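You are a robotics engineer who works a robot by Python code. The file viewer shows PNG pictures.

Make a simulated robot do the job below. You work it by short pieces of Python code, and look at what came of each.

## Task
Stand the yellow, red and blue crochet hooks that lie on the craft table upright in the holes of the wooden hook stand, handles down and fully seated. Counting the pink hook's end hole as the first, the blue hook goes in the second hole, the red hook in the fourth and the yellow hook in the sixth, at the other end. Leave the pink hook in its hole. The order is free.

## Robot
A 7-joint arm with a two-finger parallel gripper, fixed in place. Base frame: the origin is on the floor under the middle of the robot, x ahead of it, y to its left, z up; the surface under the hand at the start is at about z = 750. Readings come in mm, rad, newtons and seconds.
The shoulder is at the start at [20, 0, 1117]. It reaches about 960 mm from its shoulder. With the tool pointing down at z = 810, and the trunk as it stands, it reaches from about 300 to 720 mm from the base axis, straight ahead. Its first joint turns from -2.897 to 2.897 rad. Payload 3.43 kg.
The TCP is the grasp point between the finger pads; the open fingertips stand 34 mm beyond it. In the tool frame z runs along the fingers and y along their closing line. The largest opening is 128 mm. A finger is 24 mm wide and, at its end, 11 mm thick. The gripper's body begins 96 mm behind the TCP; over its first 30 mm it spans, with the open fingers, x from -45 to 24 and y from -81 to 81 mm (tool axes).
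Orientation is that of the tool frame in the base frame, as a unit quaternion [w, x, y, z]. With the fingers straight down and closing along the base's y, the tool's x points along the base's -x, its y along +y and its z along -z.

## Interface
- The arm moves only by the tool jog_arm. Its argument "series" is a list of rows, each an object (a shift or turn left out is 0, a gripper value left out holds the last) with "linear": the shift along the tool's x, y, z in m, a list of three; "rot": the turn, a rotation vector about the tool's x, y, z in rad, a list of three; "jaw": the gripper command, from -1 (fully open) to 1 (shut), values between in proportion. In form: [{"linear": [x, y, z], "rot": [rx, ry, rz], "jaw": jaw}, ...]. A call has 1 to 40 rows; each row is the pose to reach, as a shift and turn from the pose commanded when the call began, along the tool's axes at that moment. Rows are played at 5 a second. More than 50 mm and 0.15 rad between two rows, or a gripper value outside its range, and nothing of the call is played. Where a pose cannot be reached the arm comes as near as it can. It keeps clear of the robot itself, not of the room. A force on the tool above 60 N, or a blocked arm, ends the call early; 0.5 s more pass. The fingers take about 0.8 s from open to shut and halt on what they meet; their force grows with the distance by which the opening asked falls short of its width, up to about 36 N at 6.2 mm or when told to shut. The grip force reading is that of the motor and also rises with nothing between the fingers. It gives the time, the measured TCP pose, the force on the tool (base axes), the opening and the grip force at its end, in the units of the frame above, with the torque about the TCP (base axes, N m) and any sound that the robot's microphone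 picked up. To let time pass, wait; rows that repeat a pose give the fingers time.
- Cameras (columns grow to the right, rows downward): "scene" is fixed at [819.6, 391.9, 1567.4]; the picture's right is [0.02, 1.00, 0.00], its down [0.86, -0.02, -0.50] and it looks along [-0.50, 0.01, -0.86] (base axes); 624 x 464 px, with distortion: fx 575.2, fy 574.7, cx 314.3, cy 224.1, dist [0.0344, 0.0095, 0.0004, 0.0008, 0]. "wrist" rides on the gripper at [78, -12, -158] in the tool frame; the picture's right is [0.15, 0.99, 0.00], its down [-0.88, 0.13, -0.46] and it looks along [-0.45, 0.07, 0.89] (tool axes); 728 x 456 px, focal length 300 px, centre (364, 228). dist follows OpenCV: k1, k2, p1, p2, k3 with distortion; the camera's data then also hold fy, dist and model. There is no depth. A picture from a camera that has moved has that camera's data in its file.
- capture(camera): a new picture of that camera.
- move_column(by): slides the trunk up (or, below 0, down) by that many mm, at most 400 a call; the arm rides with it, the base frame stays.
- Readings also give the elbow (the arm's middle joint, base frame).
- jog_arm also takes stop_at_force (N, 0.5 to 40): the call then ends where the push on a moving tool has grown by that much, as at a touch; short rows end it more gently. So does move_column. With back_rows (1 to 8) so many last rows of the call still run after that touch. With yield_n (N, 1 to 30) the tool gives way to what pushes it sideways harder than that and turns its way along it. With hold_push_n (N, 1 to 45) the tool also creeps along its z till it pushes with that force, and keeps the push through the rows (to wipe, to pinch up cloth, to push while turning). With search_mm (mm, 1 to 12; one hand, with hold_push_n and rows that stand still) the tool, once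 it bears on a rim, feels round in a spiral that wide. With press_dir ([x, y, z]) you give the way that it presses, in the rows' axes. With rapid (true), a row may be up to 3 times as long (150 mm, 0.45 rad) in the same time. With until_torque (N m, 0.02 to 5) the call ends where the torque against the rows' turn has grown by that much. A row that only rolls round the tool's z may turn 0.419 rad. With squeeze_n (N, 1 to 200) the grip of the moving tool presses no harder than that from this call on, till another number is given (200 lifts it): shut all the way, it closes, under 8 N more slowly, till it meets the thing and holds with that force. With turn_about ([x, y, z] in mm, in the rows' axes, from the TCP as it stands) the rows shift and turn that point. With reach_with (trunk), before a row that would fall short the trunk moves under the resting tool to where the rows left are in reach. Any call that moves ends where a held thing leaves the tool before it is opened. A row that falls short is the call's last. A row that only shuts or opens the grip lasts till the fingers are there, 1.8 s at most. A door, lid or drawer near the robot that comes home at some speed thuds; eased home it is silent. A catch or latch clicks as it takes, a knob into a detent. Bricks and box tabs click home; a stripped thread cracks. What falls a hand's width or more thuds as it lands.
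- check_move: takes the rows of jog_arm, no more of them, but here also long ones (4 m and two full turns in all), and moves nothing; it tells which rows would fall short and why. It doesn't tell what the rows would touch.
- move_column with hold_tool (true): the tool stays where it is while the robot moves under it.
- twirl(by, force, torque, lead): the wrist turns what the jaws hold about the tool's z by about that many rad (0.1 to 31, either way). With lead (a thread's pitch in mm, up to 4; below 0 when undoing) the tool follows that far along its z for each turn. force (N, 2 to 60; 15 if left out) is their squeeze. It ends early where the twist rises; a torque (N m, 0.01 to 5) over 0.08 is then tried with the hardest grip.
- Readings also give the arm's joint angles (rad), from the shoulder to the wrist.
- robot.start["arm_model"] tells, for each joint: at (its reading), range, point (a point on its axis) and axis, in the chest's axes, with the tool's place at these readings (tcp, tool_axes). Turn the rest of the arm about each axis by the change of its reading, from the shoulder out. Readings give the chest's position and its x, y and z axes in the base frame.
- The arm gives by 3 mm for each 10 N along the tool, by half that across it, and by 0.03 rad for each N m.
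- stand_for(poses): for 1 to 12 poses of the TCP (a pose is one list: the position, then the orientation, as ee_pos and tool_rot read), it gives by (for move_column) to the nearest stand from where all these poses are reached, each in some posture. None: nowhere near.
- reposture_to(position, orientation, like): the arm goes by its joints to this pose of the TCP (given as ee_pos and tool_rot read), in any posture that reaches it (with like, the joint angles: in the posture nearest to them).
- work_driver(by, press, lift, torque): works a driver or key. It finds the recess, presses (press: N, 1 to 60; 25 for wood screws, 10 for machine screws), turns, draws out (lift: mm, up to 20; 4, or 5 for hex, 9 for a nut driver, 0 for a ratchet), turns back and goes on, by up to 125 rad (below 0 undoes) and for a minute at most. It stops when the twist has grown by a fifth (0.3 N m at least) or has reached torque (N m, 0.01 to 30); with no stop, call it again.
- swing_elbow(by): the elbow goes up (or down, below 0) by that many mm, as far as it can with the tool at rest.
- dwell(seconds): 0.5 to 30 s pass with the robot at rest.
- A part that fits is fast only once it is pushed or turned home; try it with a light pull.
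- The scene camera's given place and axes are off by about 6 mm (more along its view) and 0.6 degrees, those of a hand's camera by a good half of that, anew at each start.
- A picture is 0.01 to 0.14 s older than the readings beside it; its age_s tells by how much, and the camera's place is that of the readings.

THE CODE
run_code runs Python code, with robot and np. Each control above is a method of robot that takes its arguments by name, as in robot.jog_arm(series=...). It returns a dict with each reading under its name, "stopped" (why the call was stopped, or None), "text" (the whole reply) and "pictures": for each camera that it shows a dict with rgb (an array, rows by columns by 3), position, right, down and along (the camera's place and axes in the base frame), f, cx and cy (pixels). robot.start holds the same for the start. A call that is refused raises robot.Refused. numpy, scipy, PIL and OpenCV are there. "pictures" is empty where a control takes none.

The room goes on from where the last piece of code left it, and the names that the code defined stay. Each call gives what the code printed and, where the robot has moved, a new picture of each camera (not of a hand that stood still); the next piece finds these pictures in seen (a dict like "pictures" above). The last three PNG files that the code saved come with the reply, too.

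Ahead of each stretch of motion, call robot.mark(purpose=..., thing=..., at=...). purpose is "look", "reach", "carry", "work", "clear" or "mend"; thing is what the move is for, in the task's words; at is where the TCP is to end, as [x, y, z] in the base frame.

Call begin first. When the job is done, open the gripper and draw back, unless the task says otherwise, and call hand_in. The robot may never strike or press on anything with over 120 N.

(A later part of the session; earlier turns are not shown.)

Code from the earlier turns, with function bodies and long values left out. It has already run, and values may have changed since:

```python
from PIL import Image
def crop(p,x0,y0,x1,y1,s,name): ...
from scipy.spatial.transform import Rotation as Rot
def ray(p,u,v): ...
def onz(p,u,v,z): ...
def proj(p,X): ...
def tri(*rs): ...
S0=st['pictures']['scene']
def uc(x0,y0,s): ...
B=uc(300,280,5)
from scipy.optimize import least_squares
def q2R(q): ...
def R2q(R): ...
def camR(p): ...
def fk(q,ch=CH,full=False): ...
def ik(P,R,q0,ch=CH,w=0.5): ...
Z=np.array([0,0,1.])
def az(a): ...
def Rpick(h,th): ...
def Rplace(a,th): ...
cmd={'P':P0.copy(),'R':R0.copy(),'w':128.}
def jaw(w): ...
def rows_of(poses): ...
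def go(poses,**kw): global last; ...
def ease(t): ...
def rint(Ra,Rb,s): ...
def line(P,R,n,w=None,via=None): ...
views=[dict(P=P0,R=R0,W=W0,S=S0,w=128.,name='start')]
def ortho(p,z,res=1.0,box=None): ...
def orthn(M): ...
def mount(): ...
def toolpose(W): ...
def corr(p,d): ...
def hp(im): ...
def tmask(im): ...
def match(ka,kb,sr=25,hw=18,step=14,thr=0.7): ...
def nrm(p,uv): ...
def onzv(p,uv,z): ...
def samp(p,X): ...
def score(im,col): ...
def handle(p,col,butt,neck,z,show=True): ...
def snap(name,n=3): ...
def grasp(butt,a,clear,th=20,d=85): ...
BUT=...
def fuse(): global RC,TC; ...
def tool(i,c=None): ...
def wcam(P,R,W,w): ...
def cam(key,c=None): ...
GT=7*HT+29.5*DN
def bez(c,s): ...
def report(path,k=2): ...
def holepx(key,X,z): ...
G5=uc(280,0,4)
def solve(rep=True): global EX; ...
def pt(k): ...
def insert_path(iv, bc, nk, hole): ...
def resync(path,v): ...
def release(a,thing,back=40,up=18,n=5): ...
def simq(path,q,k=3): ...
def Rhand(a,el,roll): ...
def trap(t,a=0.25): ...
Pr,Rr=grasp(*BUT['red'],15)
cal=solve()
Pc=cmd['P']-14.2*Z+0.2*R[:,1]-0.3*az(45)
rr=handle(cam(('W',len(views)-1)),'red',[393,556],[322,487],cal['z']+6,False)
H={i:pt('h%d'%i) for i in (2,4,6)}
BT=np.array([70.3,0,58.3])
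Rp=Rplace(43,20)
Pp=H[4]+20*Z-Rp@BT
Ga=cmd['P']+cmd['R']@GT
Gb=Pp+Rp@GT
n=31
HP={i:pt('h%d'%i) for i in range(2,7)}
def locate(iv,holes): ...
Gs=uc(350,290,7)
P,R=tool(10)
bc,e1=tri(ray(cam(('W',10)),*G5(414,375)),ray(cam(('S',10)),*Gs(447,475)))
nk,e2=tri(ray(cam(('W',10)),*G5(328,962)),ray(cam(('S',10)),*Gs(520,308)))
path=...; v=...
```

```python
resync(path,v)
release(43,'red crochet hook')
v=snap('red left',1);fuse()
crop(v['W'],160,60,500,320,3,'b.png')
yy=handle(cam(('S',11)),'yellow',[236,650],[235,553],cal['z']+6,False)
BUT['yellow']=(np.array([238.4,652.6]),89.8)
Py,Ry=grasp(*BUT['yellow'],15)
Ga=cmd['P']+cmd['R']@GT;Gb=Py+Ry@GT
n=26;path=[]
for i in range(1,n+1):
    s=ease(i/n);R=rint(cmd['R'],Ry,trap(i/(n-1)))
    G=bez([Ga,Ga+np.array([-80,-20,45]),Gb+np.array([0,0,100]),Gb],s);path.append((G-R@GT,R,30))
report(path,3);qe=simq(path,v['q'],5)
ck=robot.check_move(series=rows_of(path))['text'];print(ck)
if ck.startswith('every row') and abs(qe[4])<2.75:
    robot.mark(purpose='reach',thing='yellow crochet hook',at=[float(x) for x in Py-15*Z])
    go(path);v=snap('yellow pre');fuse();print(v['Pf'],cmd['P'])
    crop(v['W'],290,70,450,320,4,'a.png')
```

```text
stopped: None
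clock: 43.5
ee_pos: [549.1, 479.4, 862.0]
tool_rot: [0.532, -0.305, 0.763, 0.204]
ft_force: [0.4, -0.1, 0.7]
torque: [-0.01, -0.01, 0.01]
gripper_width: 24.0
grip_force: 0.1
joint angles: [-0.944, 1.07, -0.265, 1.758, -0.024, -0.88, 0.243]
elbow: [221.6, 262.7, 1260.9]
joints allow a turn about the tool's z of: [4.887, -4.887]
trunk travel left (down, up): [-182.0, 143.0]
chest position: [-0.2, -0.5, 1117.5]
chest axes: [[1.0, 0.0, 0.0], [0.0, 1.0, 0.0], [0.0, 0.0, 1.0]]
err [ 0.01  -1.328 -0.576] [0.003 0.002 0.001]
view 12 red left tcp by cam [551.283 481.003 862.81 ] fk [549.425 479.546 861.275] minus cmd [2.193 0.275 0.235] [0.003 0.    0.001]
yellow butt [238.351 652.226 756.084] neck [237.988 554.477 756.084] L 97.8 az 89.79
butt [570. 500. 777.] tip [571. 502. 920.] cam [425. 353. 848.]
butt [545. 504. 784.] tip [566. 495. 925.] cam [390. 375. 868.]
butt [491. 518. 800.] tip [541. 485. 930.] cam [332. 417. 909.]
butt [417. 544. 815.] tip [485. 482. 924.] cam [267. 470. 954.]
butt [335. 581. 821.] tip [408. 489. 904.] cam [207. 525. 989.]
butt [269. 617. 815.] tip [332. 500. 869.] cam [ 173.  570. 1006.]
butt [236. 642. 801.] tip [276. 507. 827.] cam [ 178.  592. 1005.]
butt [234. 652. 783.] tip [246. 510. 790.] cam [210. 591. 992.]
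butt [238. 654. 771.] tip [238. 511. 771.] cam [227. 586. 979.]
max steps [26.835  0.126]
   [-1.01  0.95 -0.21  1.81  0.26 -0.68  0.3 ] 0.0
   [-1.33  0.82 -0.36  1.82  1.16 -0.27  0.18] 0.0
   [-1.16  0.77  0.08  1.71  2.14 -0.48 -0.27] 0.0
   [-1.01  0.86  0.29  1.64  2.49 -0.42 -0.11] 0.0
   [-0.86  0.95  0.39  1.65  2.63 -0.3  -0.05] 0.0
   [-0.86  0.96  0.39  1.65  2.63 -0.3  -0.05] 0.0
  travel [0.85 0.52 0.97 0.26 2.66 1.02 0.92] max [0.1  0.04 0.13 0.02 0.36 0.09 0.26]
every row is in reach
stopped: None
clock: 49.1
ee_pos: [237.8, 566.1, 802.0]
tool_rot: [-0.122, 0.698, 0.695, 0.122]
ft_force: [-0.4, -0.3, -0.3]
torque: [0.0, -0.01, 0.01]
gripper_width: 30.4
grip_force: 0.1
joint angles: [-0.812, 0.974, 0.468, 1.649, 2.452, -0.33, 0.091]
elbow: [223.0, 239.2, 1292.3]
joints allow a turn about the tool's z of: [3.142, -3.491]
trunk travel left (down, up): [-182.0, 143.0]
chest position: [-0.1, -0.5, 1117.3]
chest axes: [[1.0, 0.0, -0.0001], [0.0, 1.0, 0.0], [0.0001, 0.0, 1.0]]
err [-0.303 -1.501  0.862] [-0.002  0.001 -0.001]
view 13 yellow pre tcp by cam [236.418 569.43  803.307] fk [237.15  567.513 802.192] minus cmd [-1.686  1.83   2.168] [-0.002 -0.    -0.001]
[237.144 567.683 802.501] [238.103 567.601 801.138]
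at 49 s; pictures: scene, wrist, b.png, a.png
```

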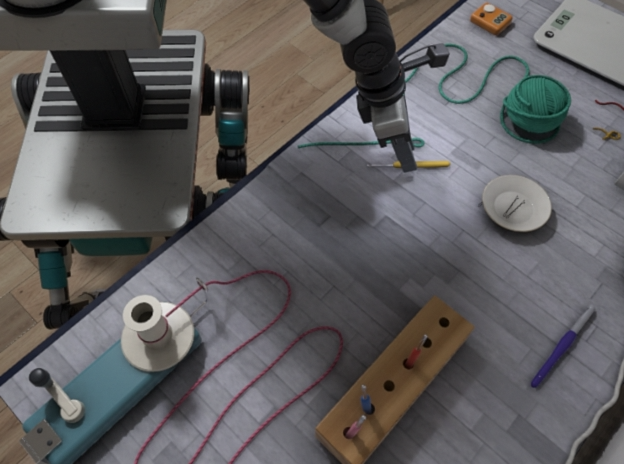

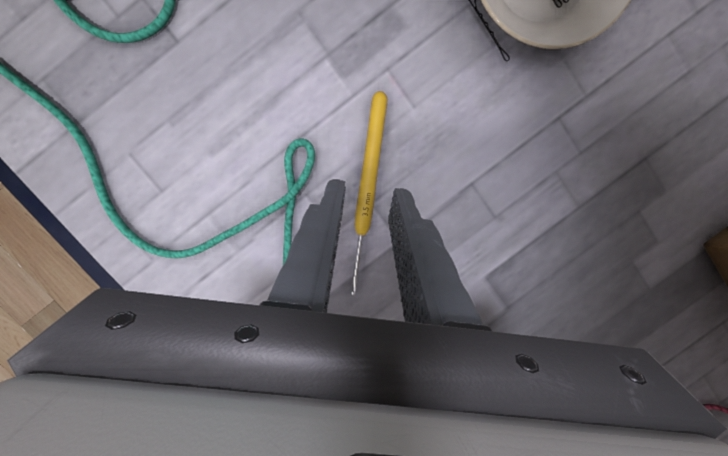

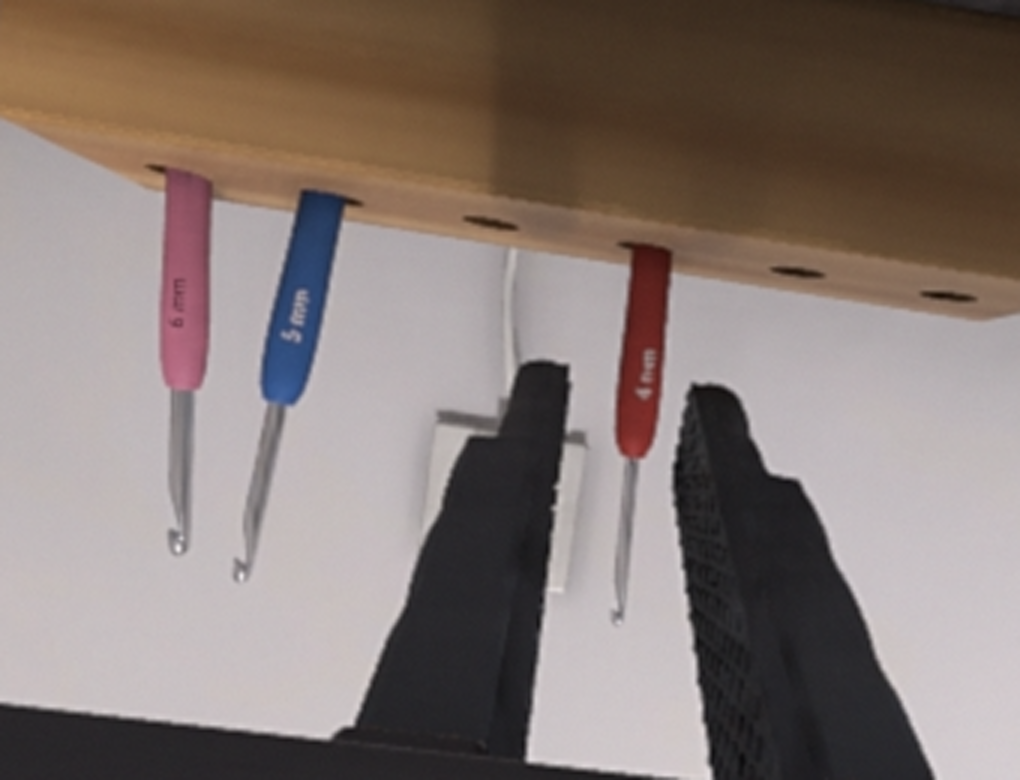

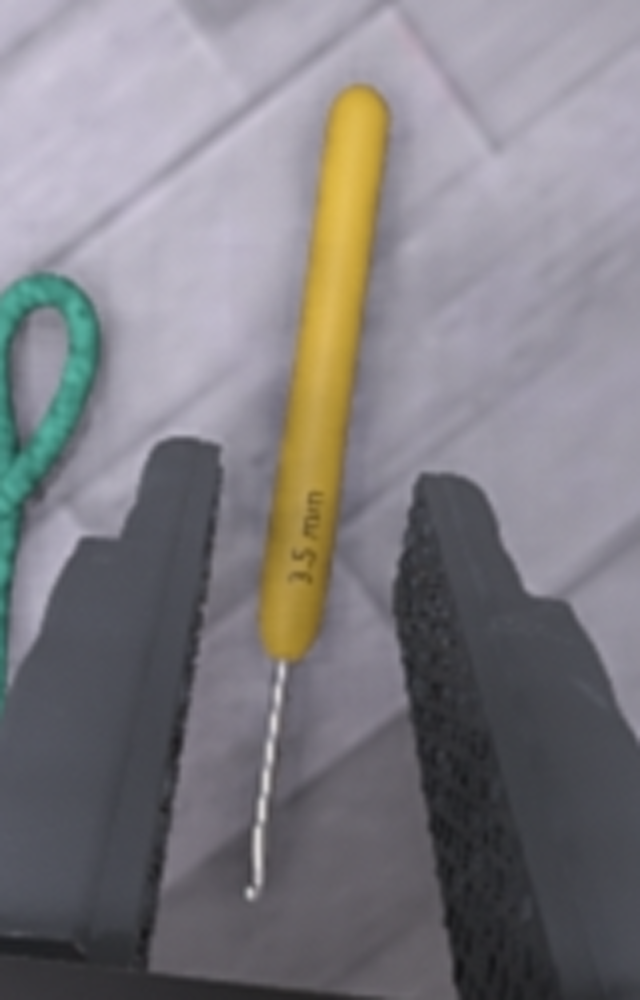

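```python
iv=13;sc=np.array([1,1,1,1e3,1e3,1e3])
ms={ka:match(ka,('W',iv),sr=8) for ka in [('S',0),('W',1),('W',8)]};print({k:len(m) for k,m in ms.items()})
def f(x):
    cal['e'][iv]=x/sc;c=cam(('W',iv))
    return np.r_[x/[.7,.7,.7,1.5,1.5,1.5],np.concatenate([((onzv(cam(k),m[:,:2],cal['z'])-onzv(c,m[:,2:],cal['z']))[:,:2]/0.4).ravel() for k,m in ms.items() if len(m)])]
s=least_squares(f,np.zeros(6),loss='soft_l1');f(s.x);print(s.x,s.cost)
P,R=tool(iv);yy=handle(cam(('W',iv)),'yellow',[236,650],[235,553],cal['z']+6,False)
dn=P[2]-786.5;lat=(R.T@(0.2*yy[0]+0.8*yy[1]-P))[1];al=(yy[0]-P)@az(89.8)-85
print(P,dn,lat,al)
assert 14<dn<17.5 and abs(lat)<2 and abs(al)<3
cmd['P']=0.6*P+0.4*cmd['P']
Pc=cmd['P']-dn*Z+lat*R[:,1]+al*az(89.8)
go(line(Pc,Ry,4)+[(Pc,Ry,16),(Pc,Ry,0),(Pc,Ry,0)])
v=snap('yellow shut');fuse();print(v['Pf'])
crop(v['W'],290,70,450,320,4,'a.png')
P,R=tool(14);yy=handle(cam(('W',14)),'yellow',[236,650],[235,553],cal['z']+6,False);print(R.T@(yy[0]-P),R.T@(yy[1]-P))
BT=np.array([69.8,0,58.8])
Rp=Rplace(52,20);Pp=HP[6]+20*Z-Rp@BT
Ga=cmd['P']+cmd['R']@GT;Gb=Pp+Rp@GT
n=29;path=[]
for i in range(1,n+1):
    s=ease(i/n);R=rint(cmd['R'],Rp,trap((i-3)/(n-3)))
    G=bez([Ga,Ga+np.array([0,0,160]),Gb+np.array([-70,-10,40]),Gb],s);path.append((G-R@GT,R,None))
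report(path);print(robot.check_move(series=rows_of(path))['text']);simq(path,v['q'])
```

```text
{('S', 0): 61, ('W', 1): 10, ('W', 8): 27}
[ 0.802 -0.134 -0.645 -0.11  -0.62   0.048] 19.946009321978078
yellow butt [237.873 652.731 756.084] neck [237.498 554.481 756.084] L 98.3 az 89.78
[237.946 567.549 801.856] 15.356058802762163 -0.44609218555828745 0.18082614938109032
stopped: None
clock: 51.1
ee_pos: [237.0, 568.8, 786.7]
tool_rot: [-0.123, 0.697, 0.696, 0.123]
ft_force: [-0.4, -0.9, 2.9]
mean force: [-0.88, -0.4, 2.93]
torque: [-0.03, 0.0, -0.02]
gripper_width: 11.0
grip_force: 35.7
joint angles: [-0.824, 1.007, 0.45, 1.635, 2.436, -0.305, 0.103]
elbow: [226.7, 247.3, 1280.5]
joints allow a turn about the tool's z of: [3.142, -3.491]
trunk travel left (down, up): [-182.0, 143.0]
chest position: [-0.3, -0.7, 1117.3]
chest axes: [[1.0, 0.0, 0.0001], [0.0, 1.0, 0.0002], [-0.0001, -0.0002, 1.0]]
err [-0.564  1.048  0.488] [0.001 0.    0.002]
view 14 yellow shut tcp by cam [237.452 570.217 785.898] fk [237.355 568.261 786.105] minus cmd [-0.112  2.464 -0.314] [-0.002  0.001  0.   ]
[237.285 569.213 786.223]
yellow butt [238.381 653.726 756.084] neck [237.52  554.979 756.084] L 98.8 az 89.5
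[69.124  0.849 57.212] [-23.677   0.3    23.458]
butt [238. 653. 756.] tip [237. 510. 756.] cam [227. 586. 964.]
butt [238. 653. 767.] tip [238. 510. 767.] cam [227. 586. 975.]
butt [238. 653. 786.] tip [244. 511. 788.] cam [221. 589. 994.]
butt [238. 652. 808.] tip [260. 511. 818.] cam [ 205.  593. 1016.]
butt [245. 649. 830.] tip [286. 514. 852.] cam [ 188.  594. 1033.]
butt [264. 644. 848.] tip [322. 519. 886.] cam [ 181.  588. 1042.]
butt [295. 637. 860.] tip [365. 526. 917.] cam [ 189.  576. 1042.]
butt [334. 629. 866.] tip [411. 535. 941.] cam [ 210.  558. 1032.]
butt [379. 620. 865.] tip [456. 544. 959.] cam [ 241.  536. 1012.]
butt [423. 611. 858.] tip [493. 555. 969.] cam [277. 511. 987.]
butt [463. 603. 849.] tip [521. 565. 974.] cam [315. 485. 959.]
butt [496. 596. 839.] tip [537. 574. 974.] cam [353. 458. 931.]
butt [522. 591. 831.] tip [543. 582. 972.] cam [389. 436. 909.]
butt [539. 588. 826.] tip [545. 586. 969.] cam [416. 421. 896.]
butt [545. 587. 825.] tip [545. 587. 968.] cam [425. 417. 892.]
max steps [21.36   0.126]
every row is in reach
   [-0.81  0.98  0.47  1.64  2.44 -0.33  0.09] 0.0
   [-0.83  0.91  0.47  1.65  2.41 -0.41  0.05] 0.0
   [-0.91  0.83  0.43  1.64  2.28 -0.52 -0.07] 0.0
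   [-0.96  0.77  0.37  1.64  2.1  -0.59 -0.23] 0.0
   [-0.98  0.75  0.26  1.65  1.85 -0.55 -0.36] 0.0
   [-1.    0.77  0.14  1.67  1.42 -0.46 -0.3 ] 0.0
   [-0.87  0.84  0.17  1.69  0.79 -0.51 -0.13] 0.0
   [-0.74  0.93  0.21  1.68  0.28 -0.62 -0.1 ] 0.0
   [-0.67  0.99  0.21  1.66 -0.04 -0.69 -0.12] 0.0
   [-0.66  1.    0.2   1.65 -0.11 -0.7  -0.13] 0.0
  travel [0.56 0.51 0.47 0.12 2.56 0.66 0.77] max [0.05 0.03 0.05 0.01 0.21 0.04 0.07]
at 51 s; pictures: scene, wrist, a.png
```

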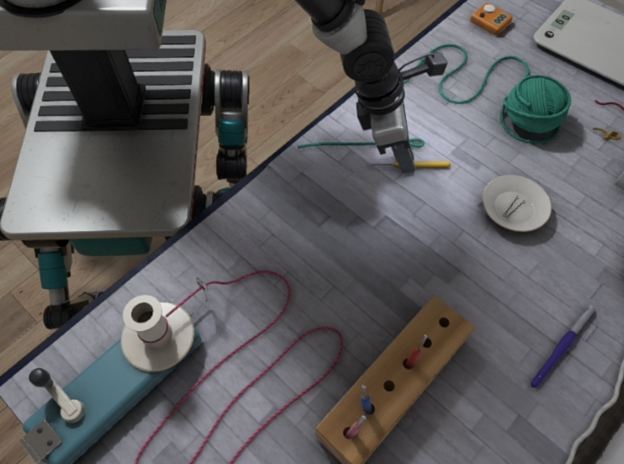

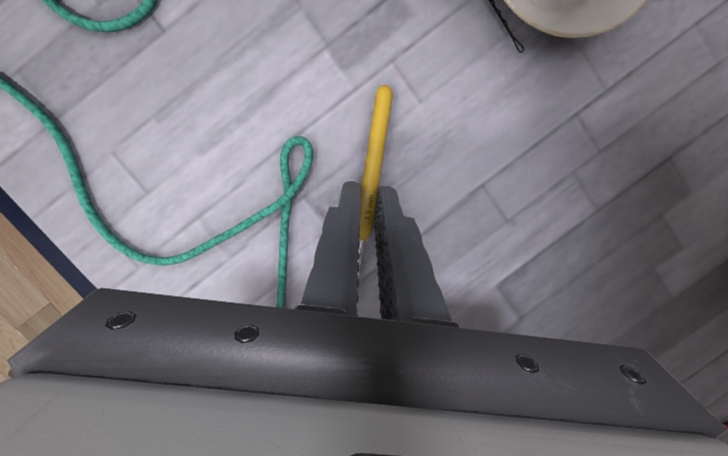

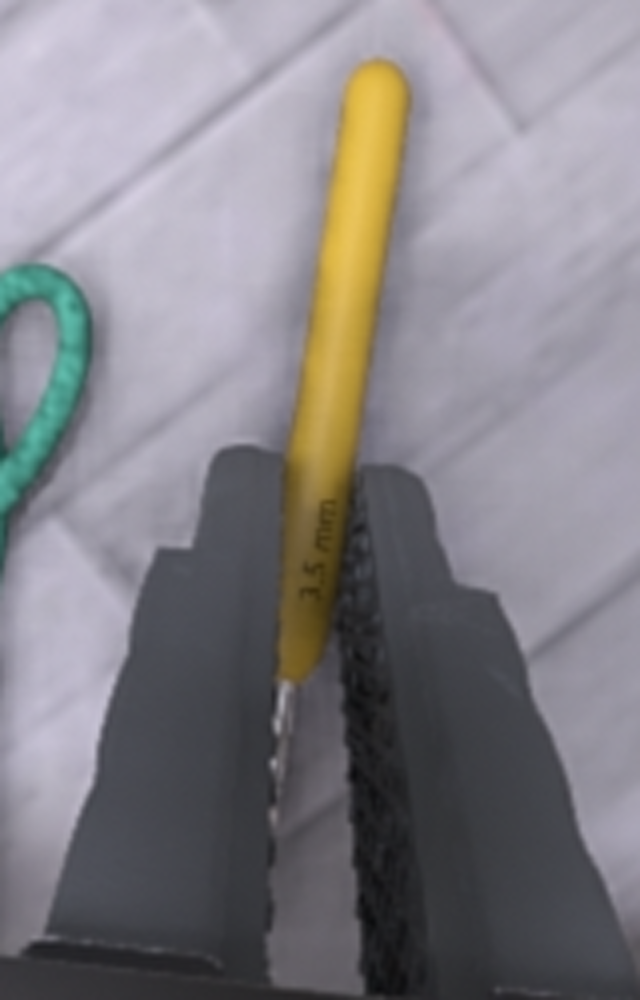

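```python
robot.mark(purpose='carry',thing='yellow crochet hook',at=[float(x) for x in Pp-66*Z])
go(path);v=snap('yellow over');fuse();print(v['Pf'])
crop(v['W'],280,0,500,260,4,'a.png');crop(v['S'],385,250,525,374,7,'b.png')
```

```text
stopped: None
clock: 57.2
ee_pos: [524.2, 562.0, 910.8]
tool_rot: [0.515, -0.358, 0.737, 0.252]
ft_force: [-0.2, 0.0, 0.5]
torque: [-0.03, -0.02, 0.03]
gripper_width: 11.0
grip_force: 35.9
joint angles: [-0.712, 0.995, 0.131, 1.649, -0.119, -0.714, -0.054]
elbow: [259.2, 213.5, 1286.3]
joints allow a turn about the tool's z of: [5.061, -5.061]
trunk travel left (down, up): [-182.0, 143.0]
chest position: [-0.2, -0.5, 1117.8]
chest axes: [[1.0, 0.0, 0.0], [0.0, 1.0, 0.0], [0.0, 0.0, 1.0]]
err [-1.047 -0.482  0.062] [ 0.001  0.003 -0.001]
view 15 yellow over tcp by cam [525.851 563.792 910.345] fk [524.708 562.486 910.944] minus cmd [ 0.604  1.31  -0.393] [ 0.    -0.    -0.002]
[524.877 562.781 910.753]
at 57 s; pictures: scene, wrist, a.png, b.png
```

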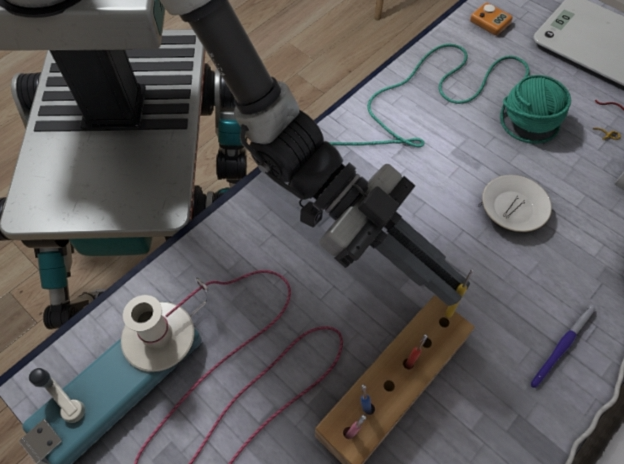

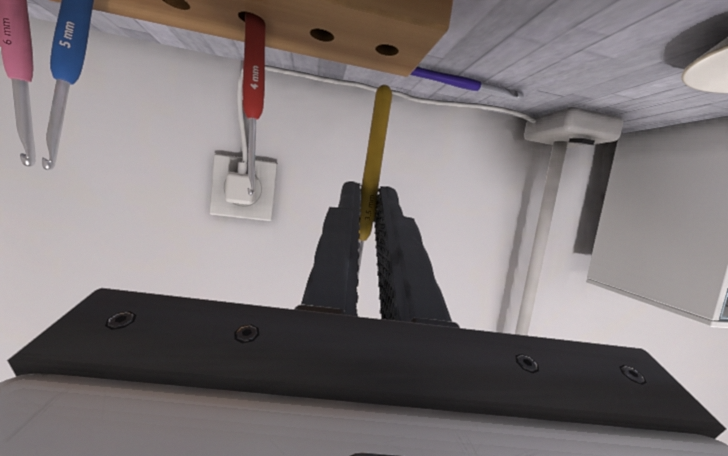

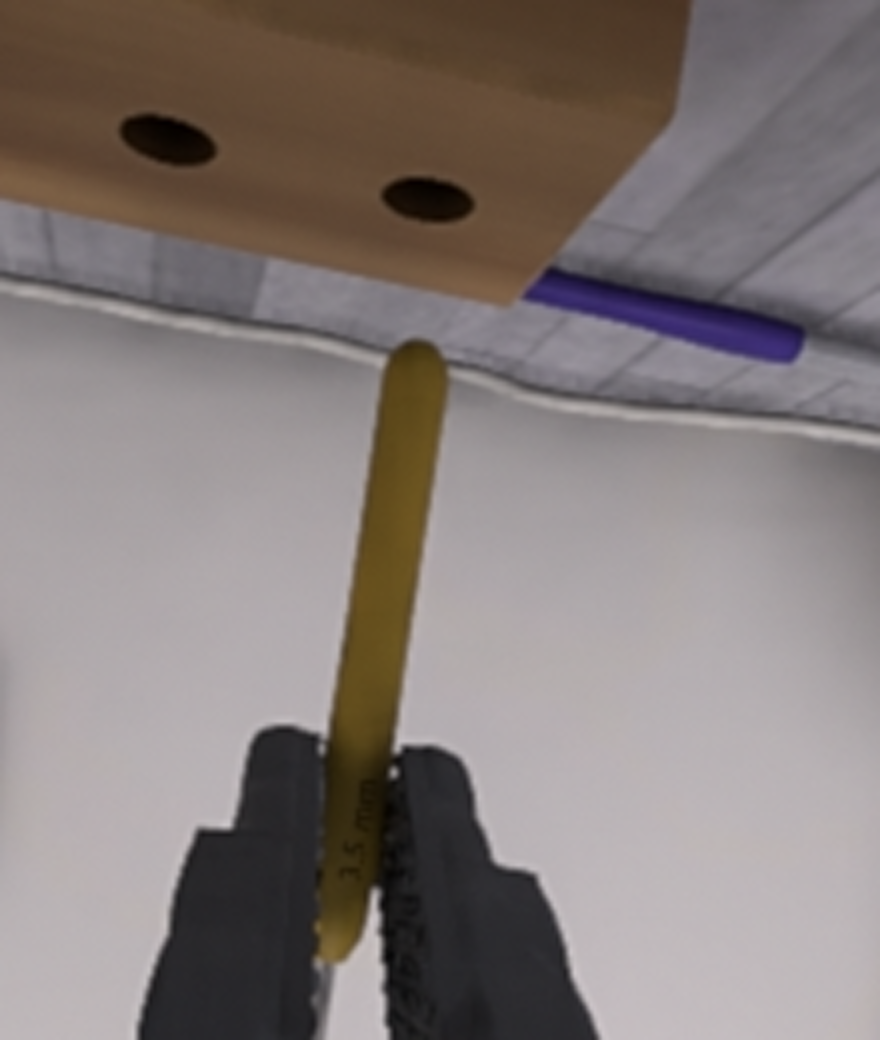

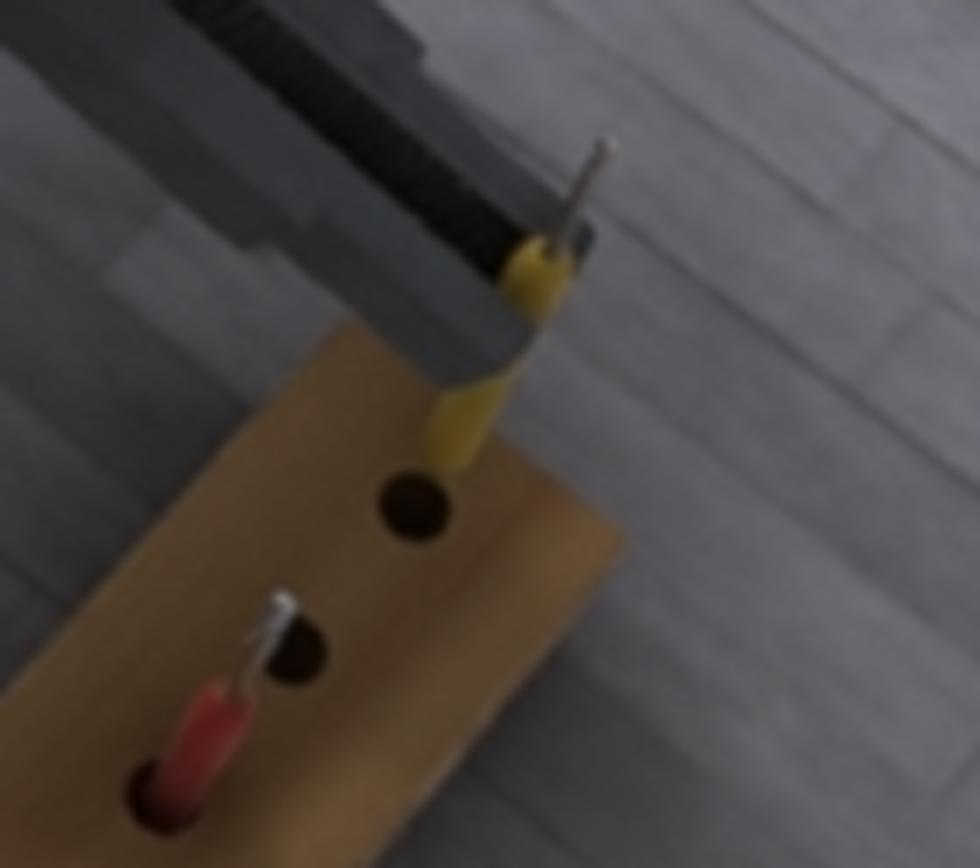

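```python
locate(15,[5,6])
for i in (3,6): print(holepx(('S',15),HP[i],805.0)[1]-HP[i][:2])
Gs=uc(385,250,7);P,R=tool(15)
bc,e1=tri(ray(cam(('W',15)),*G5(416,371)),ray(cam(('S',15)),*Gs(451,446)))
nk,e2=tri(ray(cam(('W',15)),*G5(328,963)),ray(cam(('S',15)),*Gs(554,254)))
print(bc,e1,R.T@(bc-P),nk,e2,R.T@(nk-P),'off',bc-HP[6])
if np.linalg.norm((bc-HP[6])[:2])<3.5 and np.linalg.norm((nk-bc)[:2])<4:
    path=insert_path(15,bc,nk,HP[6])
    r=go(path,stop_at_force=3.0)
    v=snap('yellow in');fuse();print(v['Pf'],'went down',P[2]-v['Pf'][2])
    crop(v['W'],160,60,500,320,3,'a.png')
```

```text
pose fix [-0.42   0.058 -0.254  0.07   0.297  0.006] cost 0.31459458409846197
[-0.085 -0.048]
[-0.09  -0.044]
[542.566 588.926 830.596] [0.9, 0.9] [64.316  1.714 57.038] [543.691 587.192 925.434] [0.1, 0.1] [-24.618  -0.094  24.084] off [-2.001  1.716 25.56 ]
D 64.69641157598221 rows 20
stopped: stopped in row 20: the force on the tool changed by as much as was asked; the commanded pose now lies on the row's line, as far along as the tool got
clock: 61.9
ee_pos: [526.3, 562.2, 845.5]
tool_rot: [0.518, -0.361, 0.735, 0.246]
ft_force: [0.7, 0.8, 0.6]
torque: [0.08, -0.02, -0.04]
gripper_width: 11.0
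grip_force: 36.6
joint angles: [-0.721, 1.15, 0.119, 1.567, -0.12, -0.785, -0.075]
elbow: [276.7, 228.7, 1232.3]
joints allow a turn about the tool's z of: [4.887, -4.887]
trunk travel left (down, up): [-182.0, 142.0]
chest position: [-0.2, -0.5, 1117.7]
chest axes: [[1.0, 0.0, 0.0], [0.0, 1.0, 0.0], [0.0, 0.0, 1.0]]
stopped in row 20: the force on the tool changed by as much as was asked; the commanded pose now lies on the row's line, as far along as the tool got
err [-0.186  0.26   2.748] [ 0.007 -0.    -0.003]
view 16 yellow in tcp by cam [527.421 562.84  846.024] fk [526.112 561.445 844.616] minus cmd [1.121 0.64  0.524] [ 0.002 -0.001  0.001]
[526.64  562.15  845.314] went down 65.18438201344827
at 62 s; pictures: scene, wrist, a.png
```

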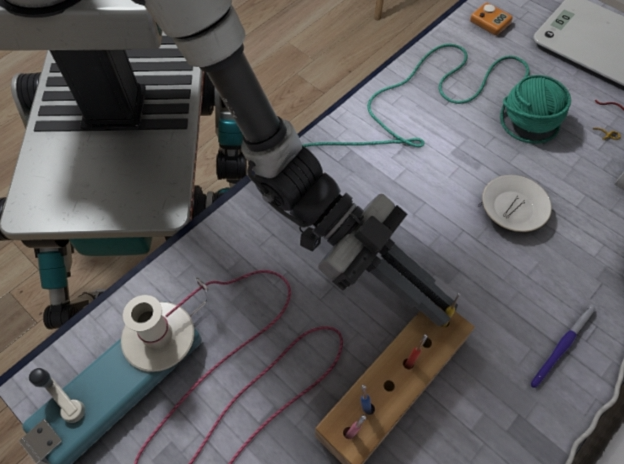

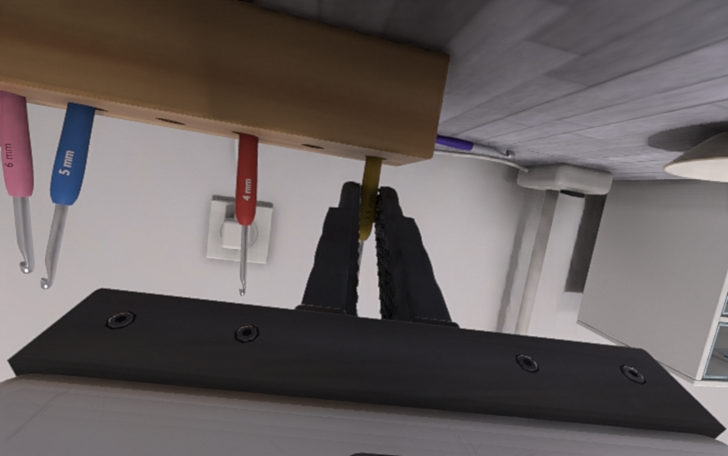

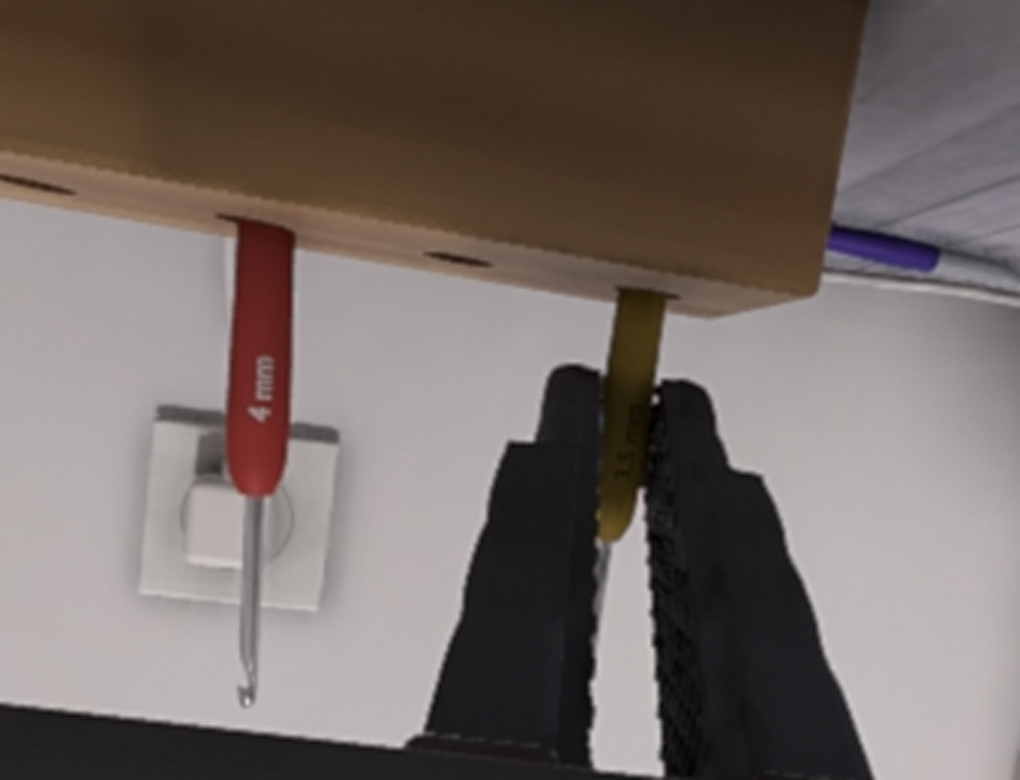

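```python
resync(path,v)
P=cmd['P'].copy();R=cmd['R'].copy();Pe=P-130*az(52)+65*Z
robot.mark(purpose='clear',thing='yellow crochet hook',at=[float(x) for x in Pe])
ws=[26,26,26,26,45,70,95,115,128,128]
go([(P,R,26)]+[(P+(Pe-P)*ease((i+1)/10),R,w) for i,w in enumerate(ws)])
v=snap('end');fuse()
crop(v['W'],160,60,440,240,4,'a.png');crop(v['S'],300,280,500,464,5,'b.png')
d=np.abs(v['S']['rgb'].astype(int)-S0['rgb'].astype(int)).max(2)
Image.fromarray(np.clip(d*3,0,255).astype(np.uint8)).save('c.png')
```

```text
stopped: None
clock: 64.8
ee_pos: [447.1, 459.6, 911.1]
tool_rot: [0.517, -0.362, 0.735, 0.246]
ft_force: [-0.2, 0.0, 0.2]
torque: [-0.01, -0.01, 0.03]
gripper_width: 128.1
grip_force: 0.1
joint angles: [-0.665, 0.84, 0.124, 2.117, -0.131, -1.019, -0.084]
elbow: [245.4, 181.6, 1331.4]
joints allow a turn about the tool's z of: [5.061, -4.538]
trunk travel left (down, up): [-182.0, 142.0]
chest position: [-0.2, -0.5, 1117.8]
chest axes: [[1.0, 0.0, 0.0], [0.0, 1.0, 0.0], [0.0, 0.0, 1.0]]
err [0.65  0.102 0.986] [ 0.005  0.001 -0.001]
view 17 end tcp by cam [447.76  461.579 911.001] fk [445.796 459.295 909.365] minus cmd [1.309 2.081 0.887] [ 0.005 -0.001 -0.002]
at 65 s; pictures: scene, wrist, a.png, b.png, c.png
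```

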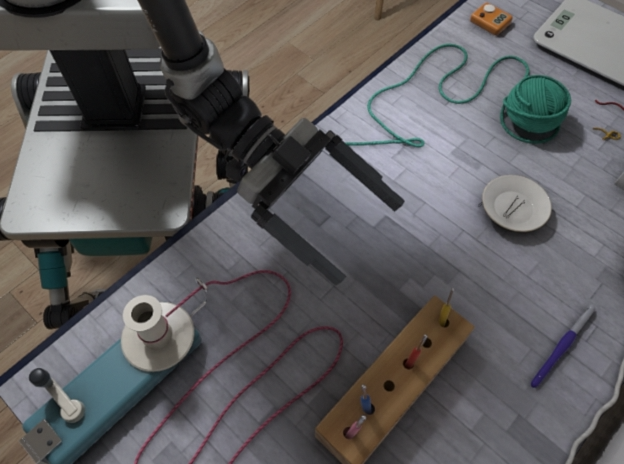

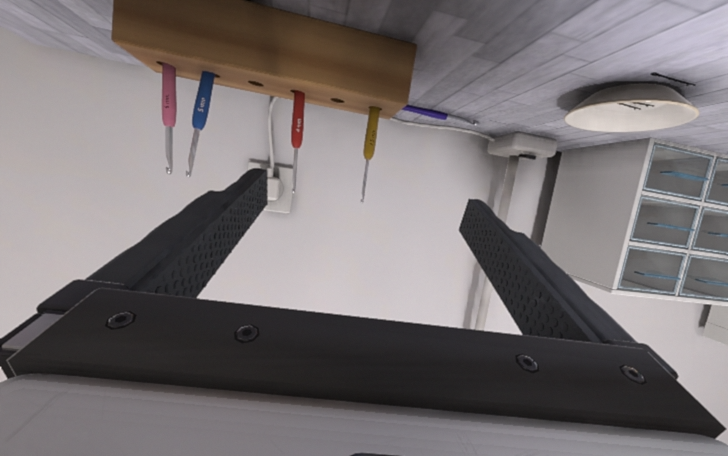

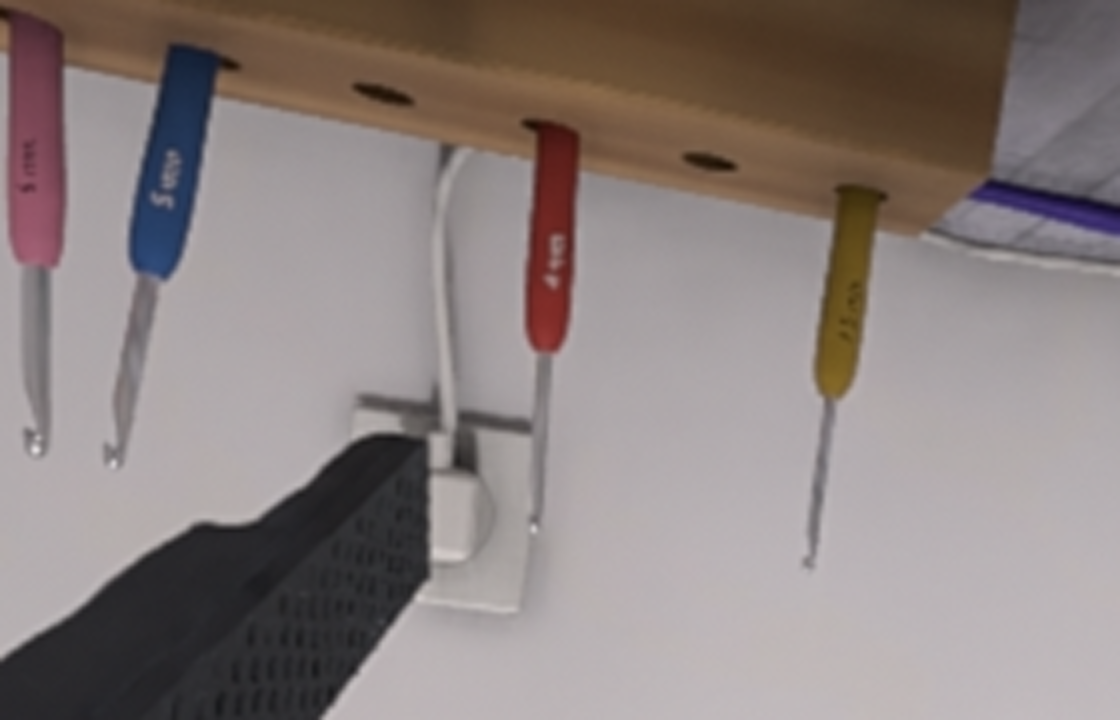

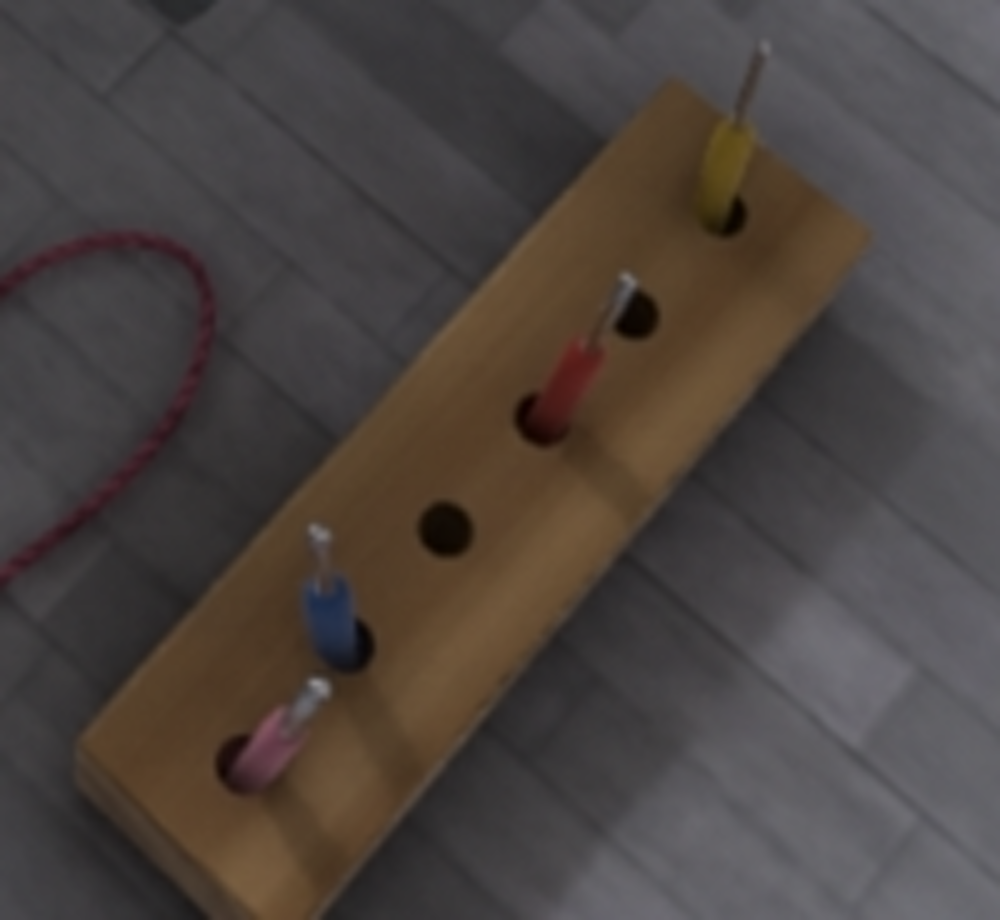

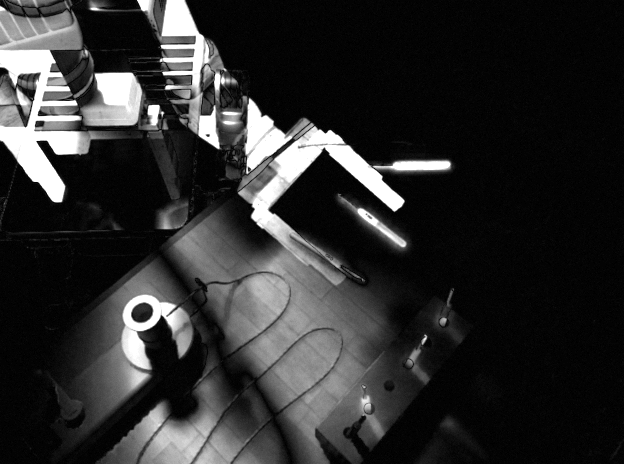

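```python
Ge=uc(160,60,4)
for nm,a,b,a2,b2 in [('pink',(37,266),(290,720),(36,445),(319,690)),('blue',(149,278),(327,588),(113,458),(319,534)),('red',(545,352),(588,352),(534,525),(627,281)),('yellow',(831,399),(736,128),(808,564),(764,47))]:
    X,e=tri(ray(cam(('W',17)),*Ge(*a)),ray(cam(('S',17)),*B(*b)));T,e2=tri(ray(cam(('W',17)),*Ge(*a2)),ray(cam(('S',17)),*B(*b2)))
    print(nm,'handle top',X,e,'tip',T,'lean deg',round(float(np.degrees(np.arctan2(np.linalg.norm((T-X)[:2]),(T-X)[2]))),1))
```

```text
pink handle top [686.408 453.092 858.748] [0.3, 0.3] tip [688.469 456.452 901.332] lean deg 5.3
blue handle top [656.218 464.484 858.475] [0.0, 0.0] tip [654.324 459.114 901.257] lean deg 7.6
red handle top [599.51  535.306 858.297] [0.8, 0.8] tip [597.005 537.291 902.745] lean deg 4.1
yellow handle top [540.761 581.331 858.614] [0.7, 0.7] tip [537.743 579.269 902.269] lean deg 4.8
at 65 s; pictures: none, as the robot has not moved
```

Request:
hand_in()

```text
Handed in.
```

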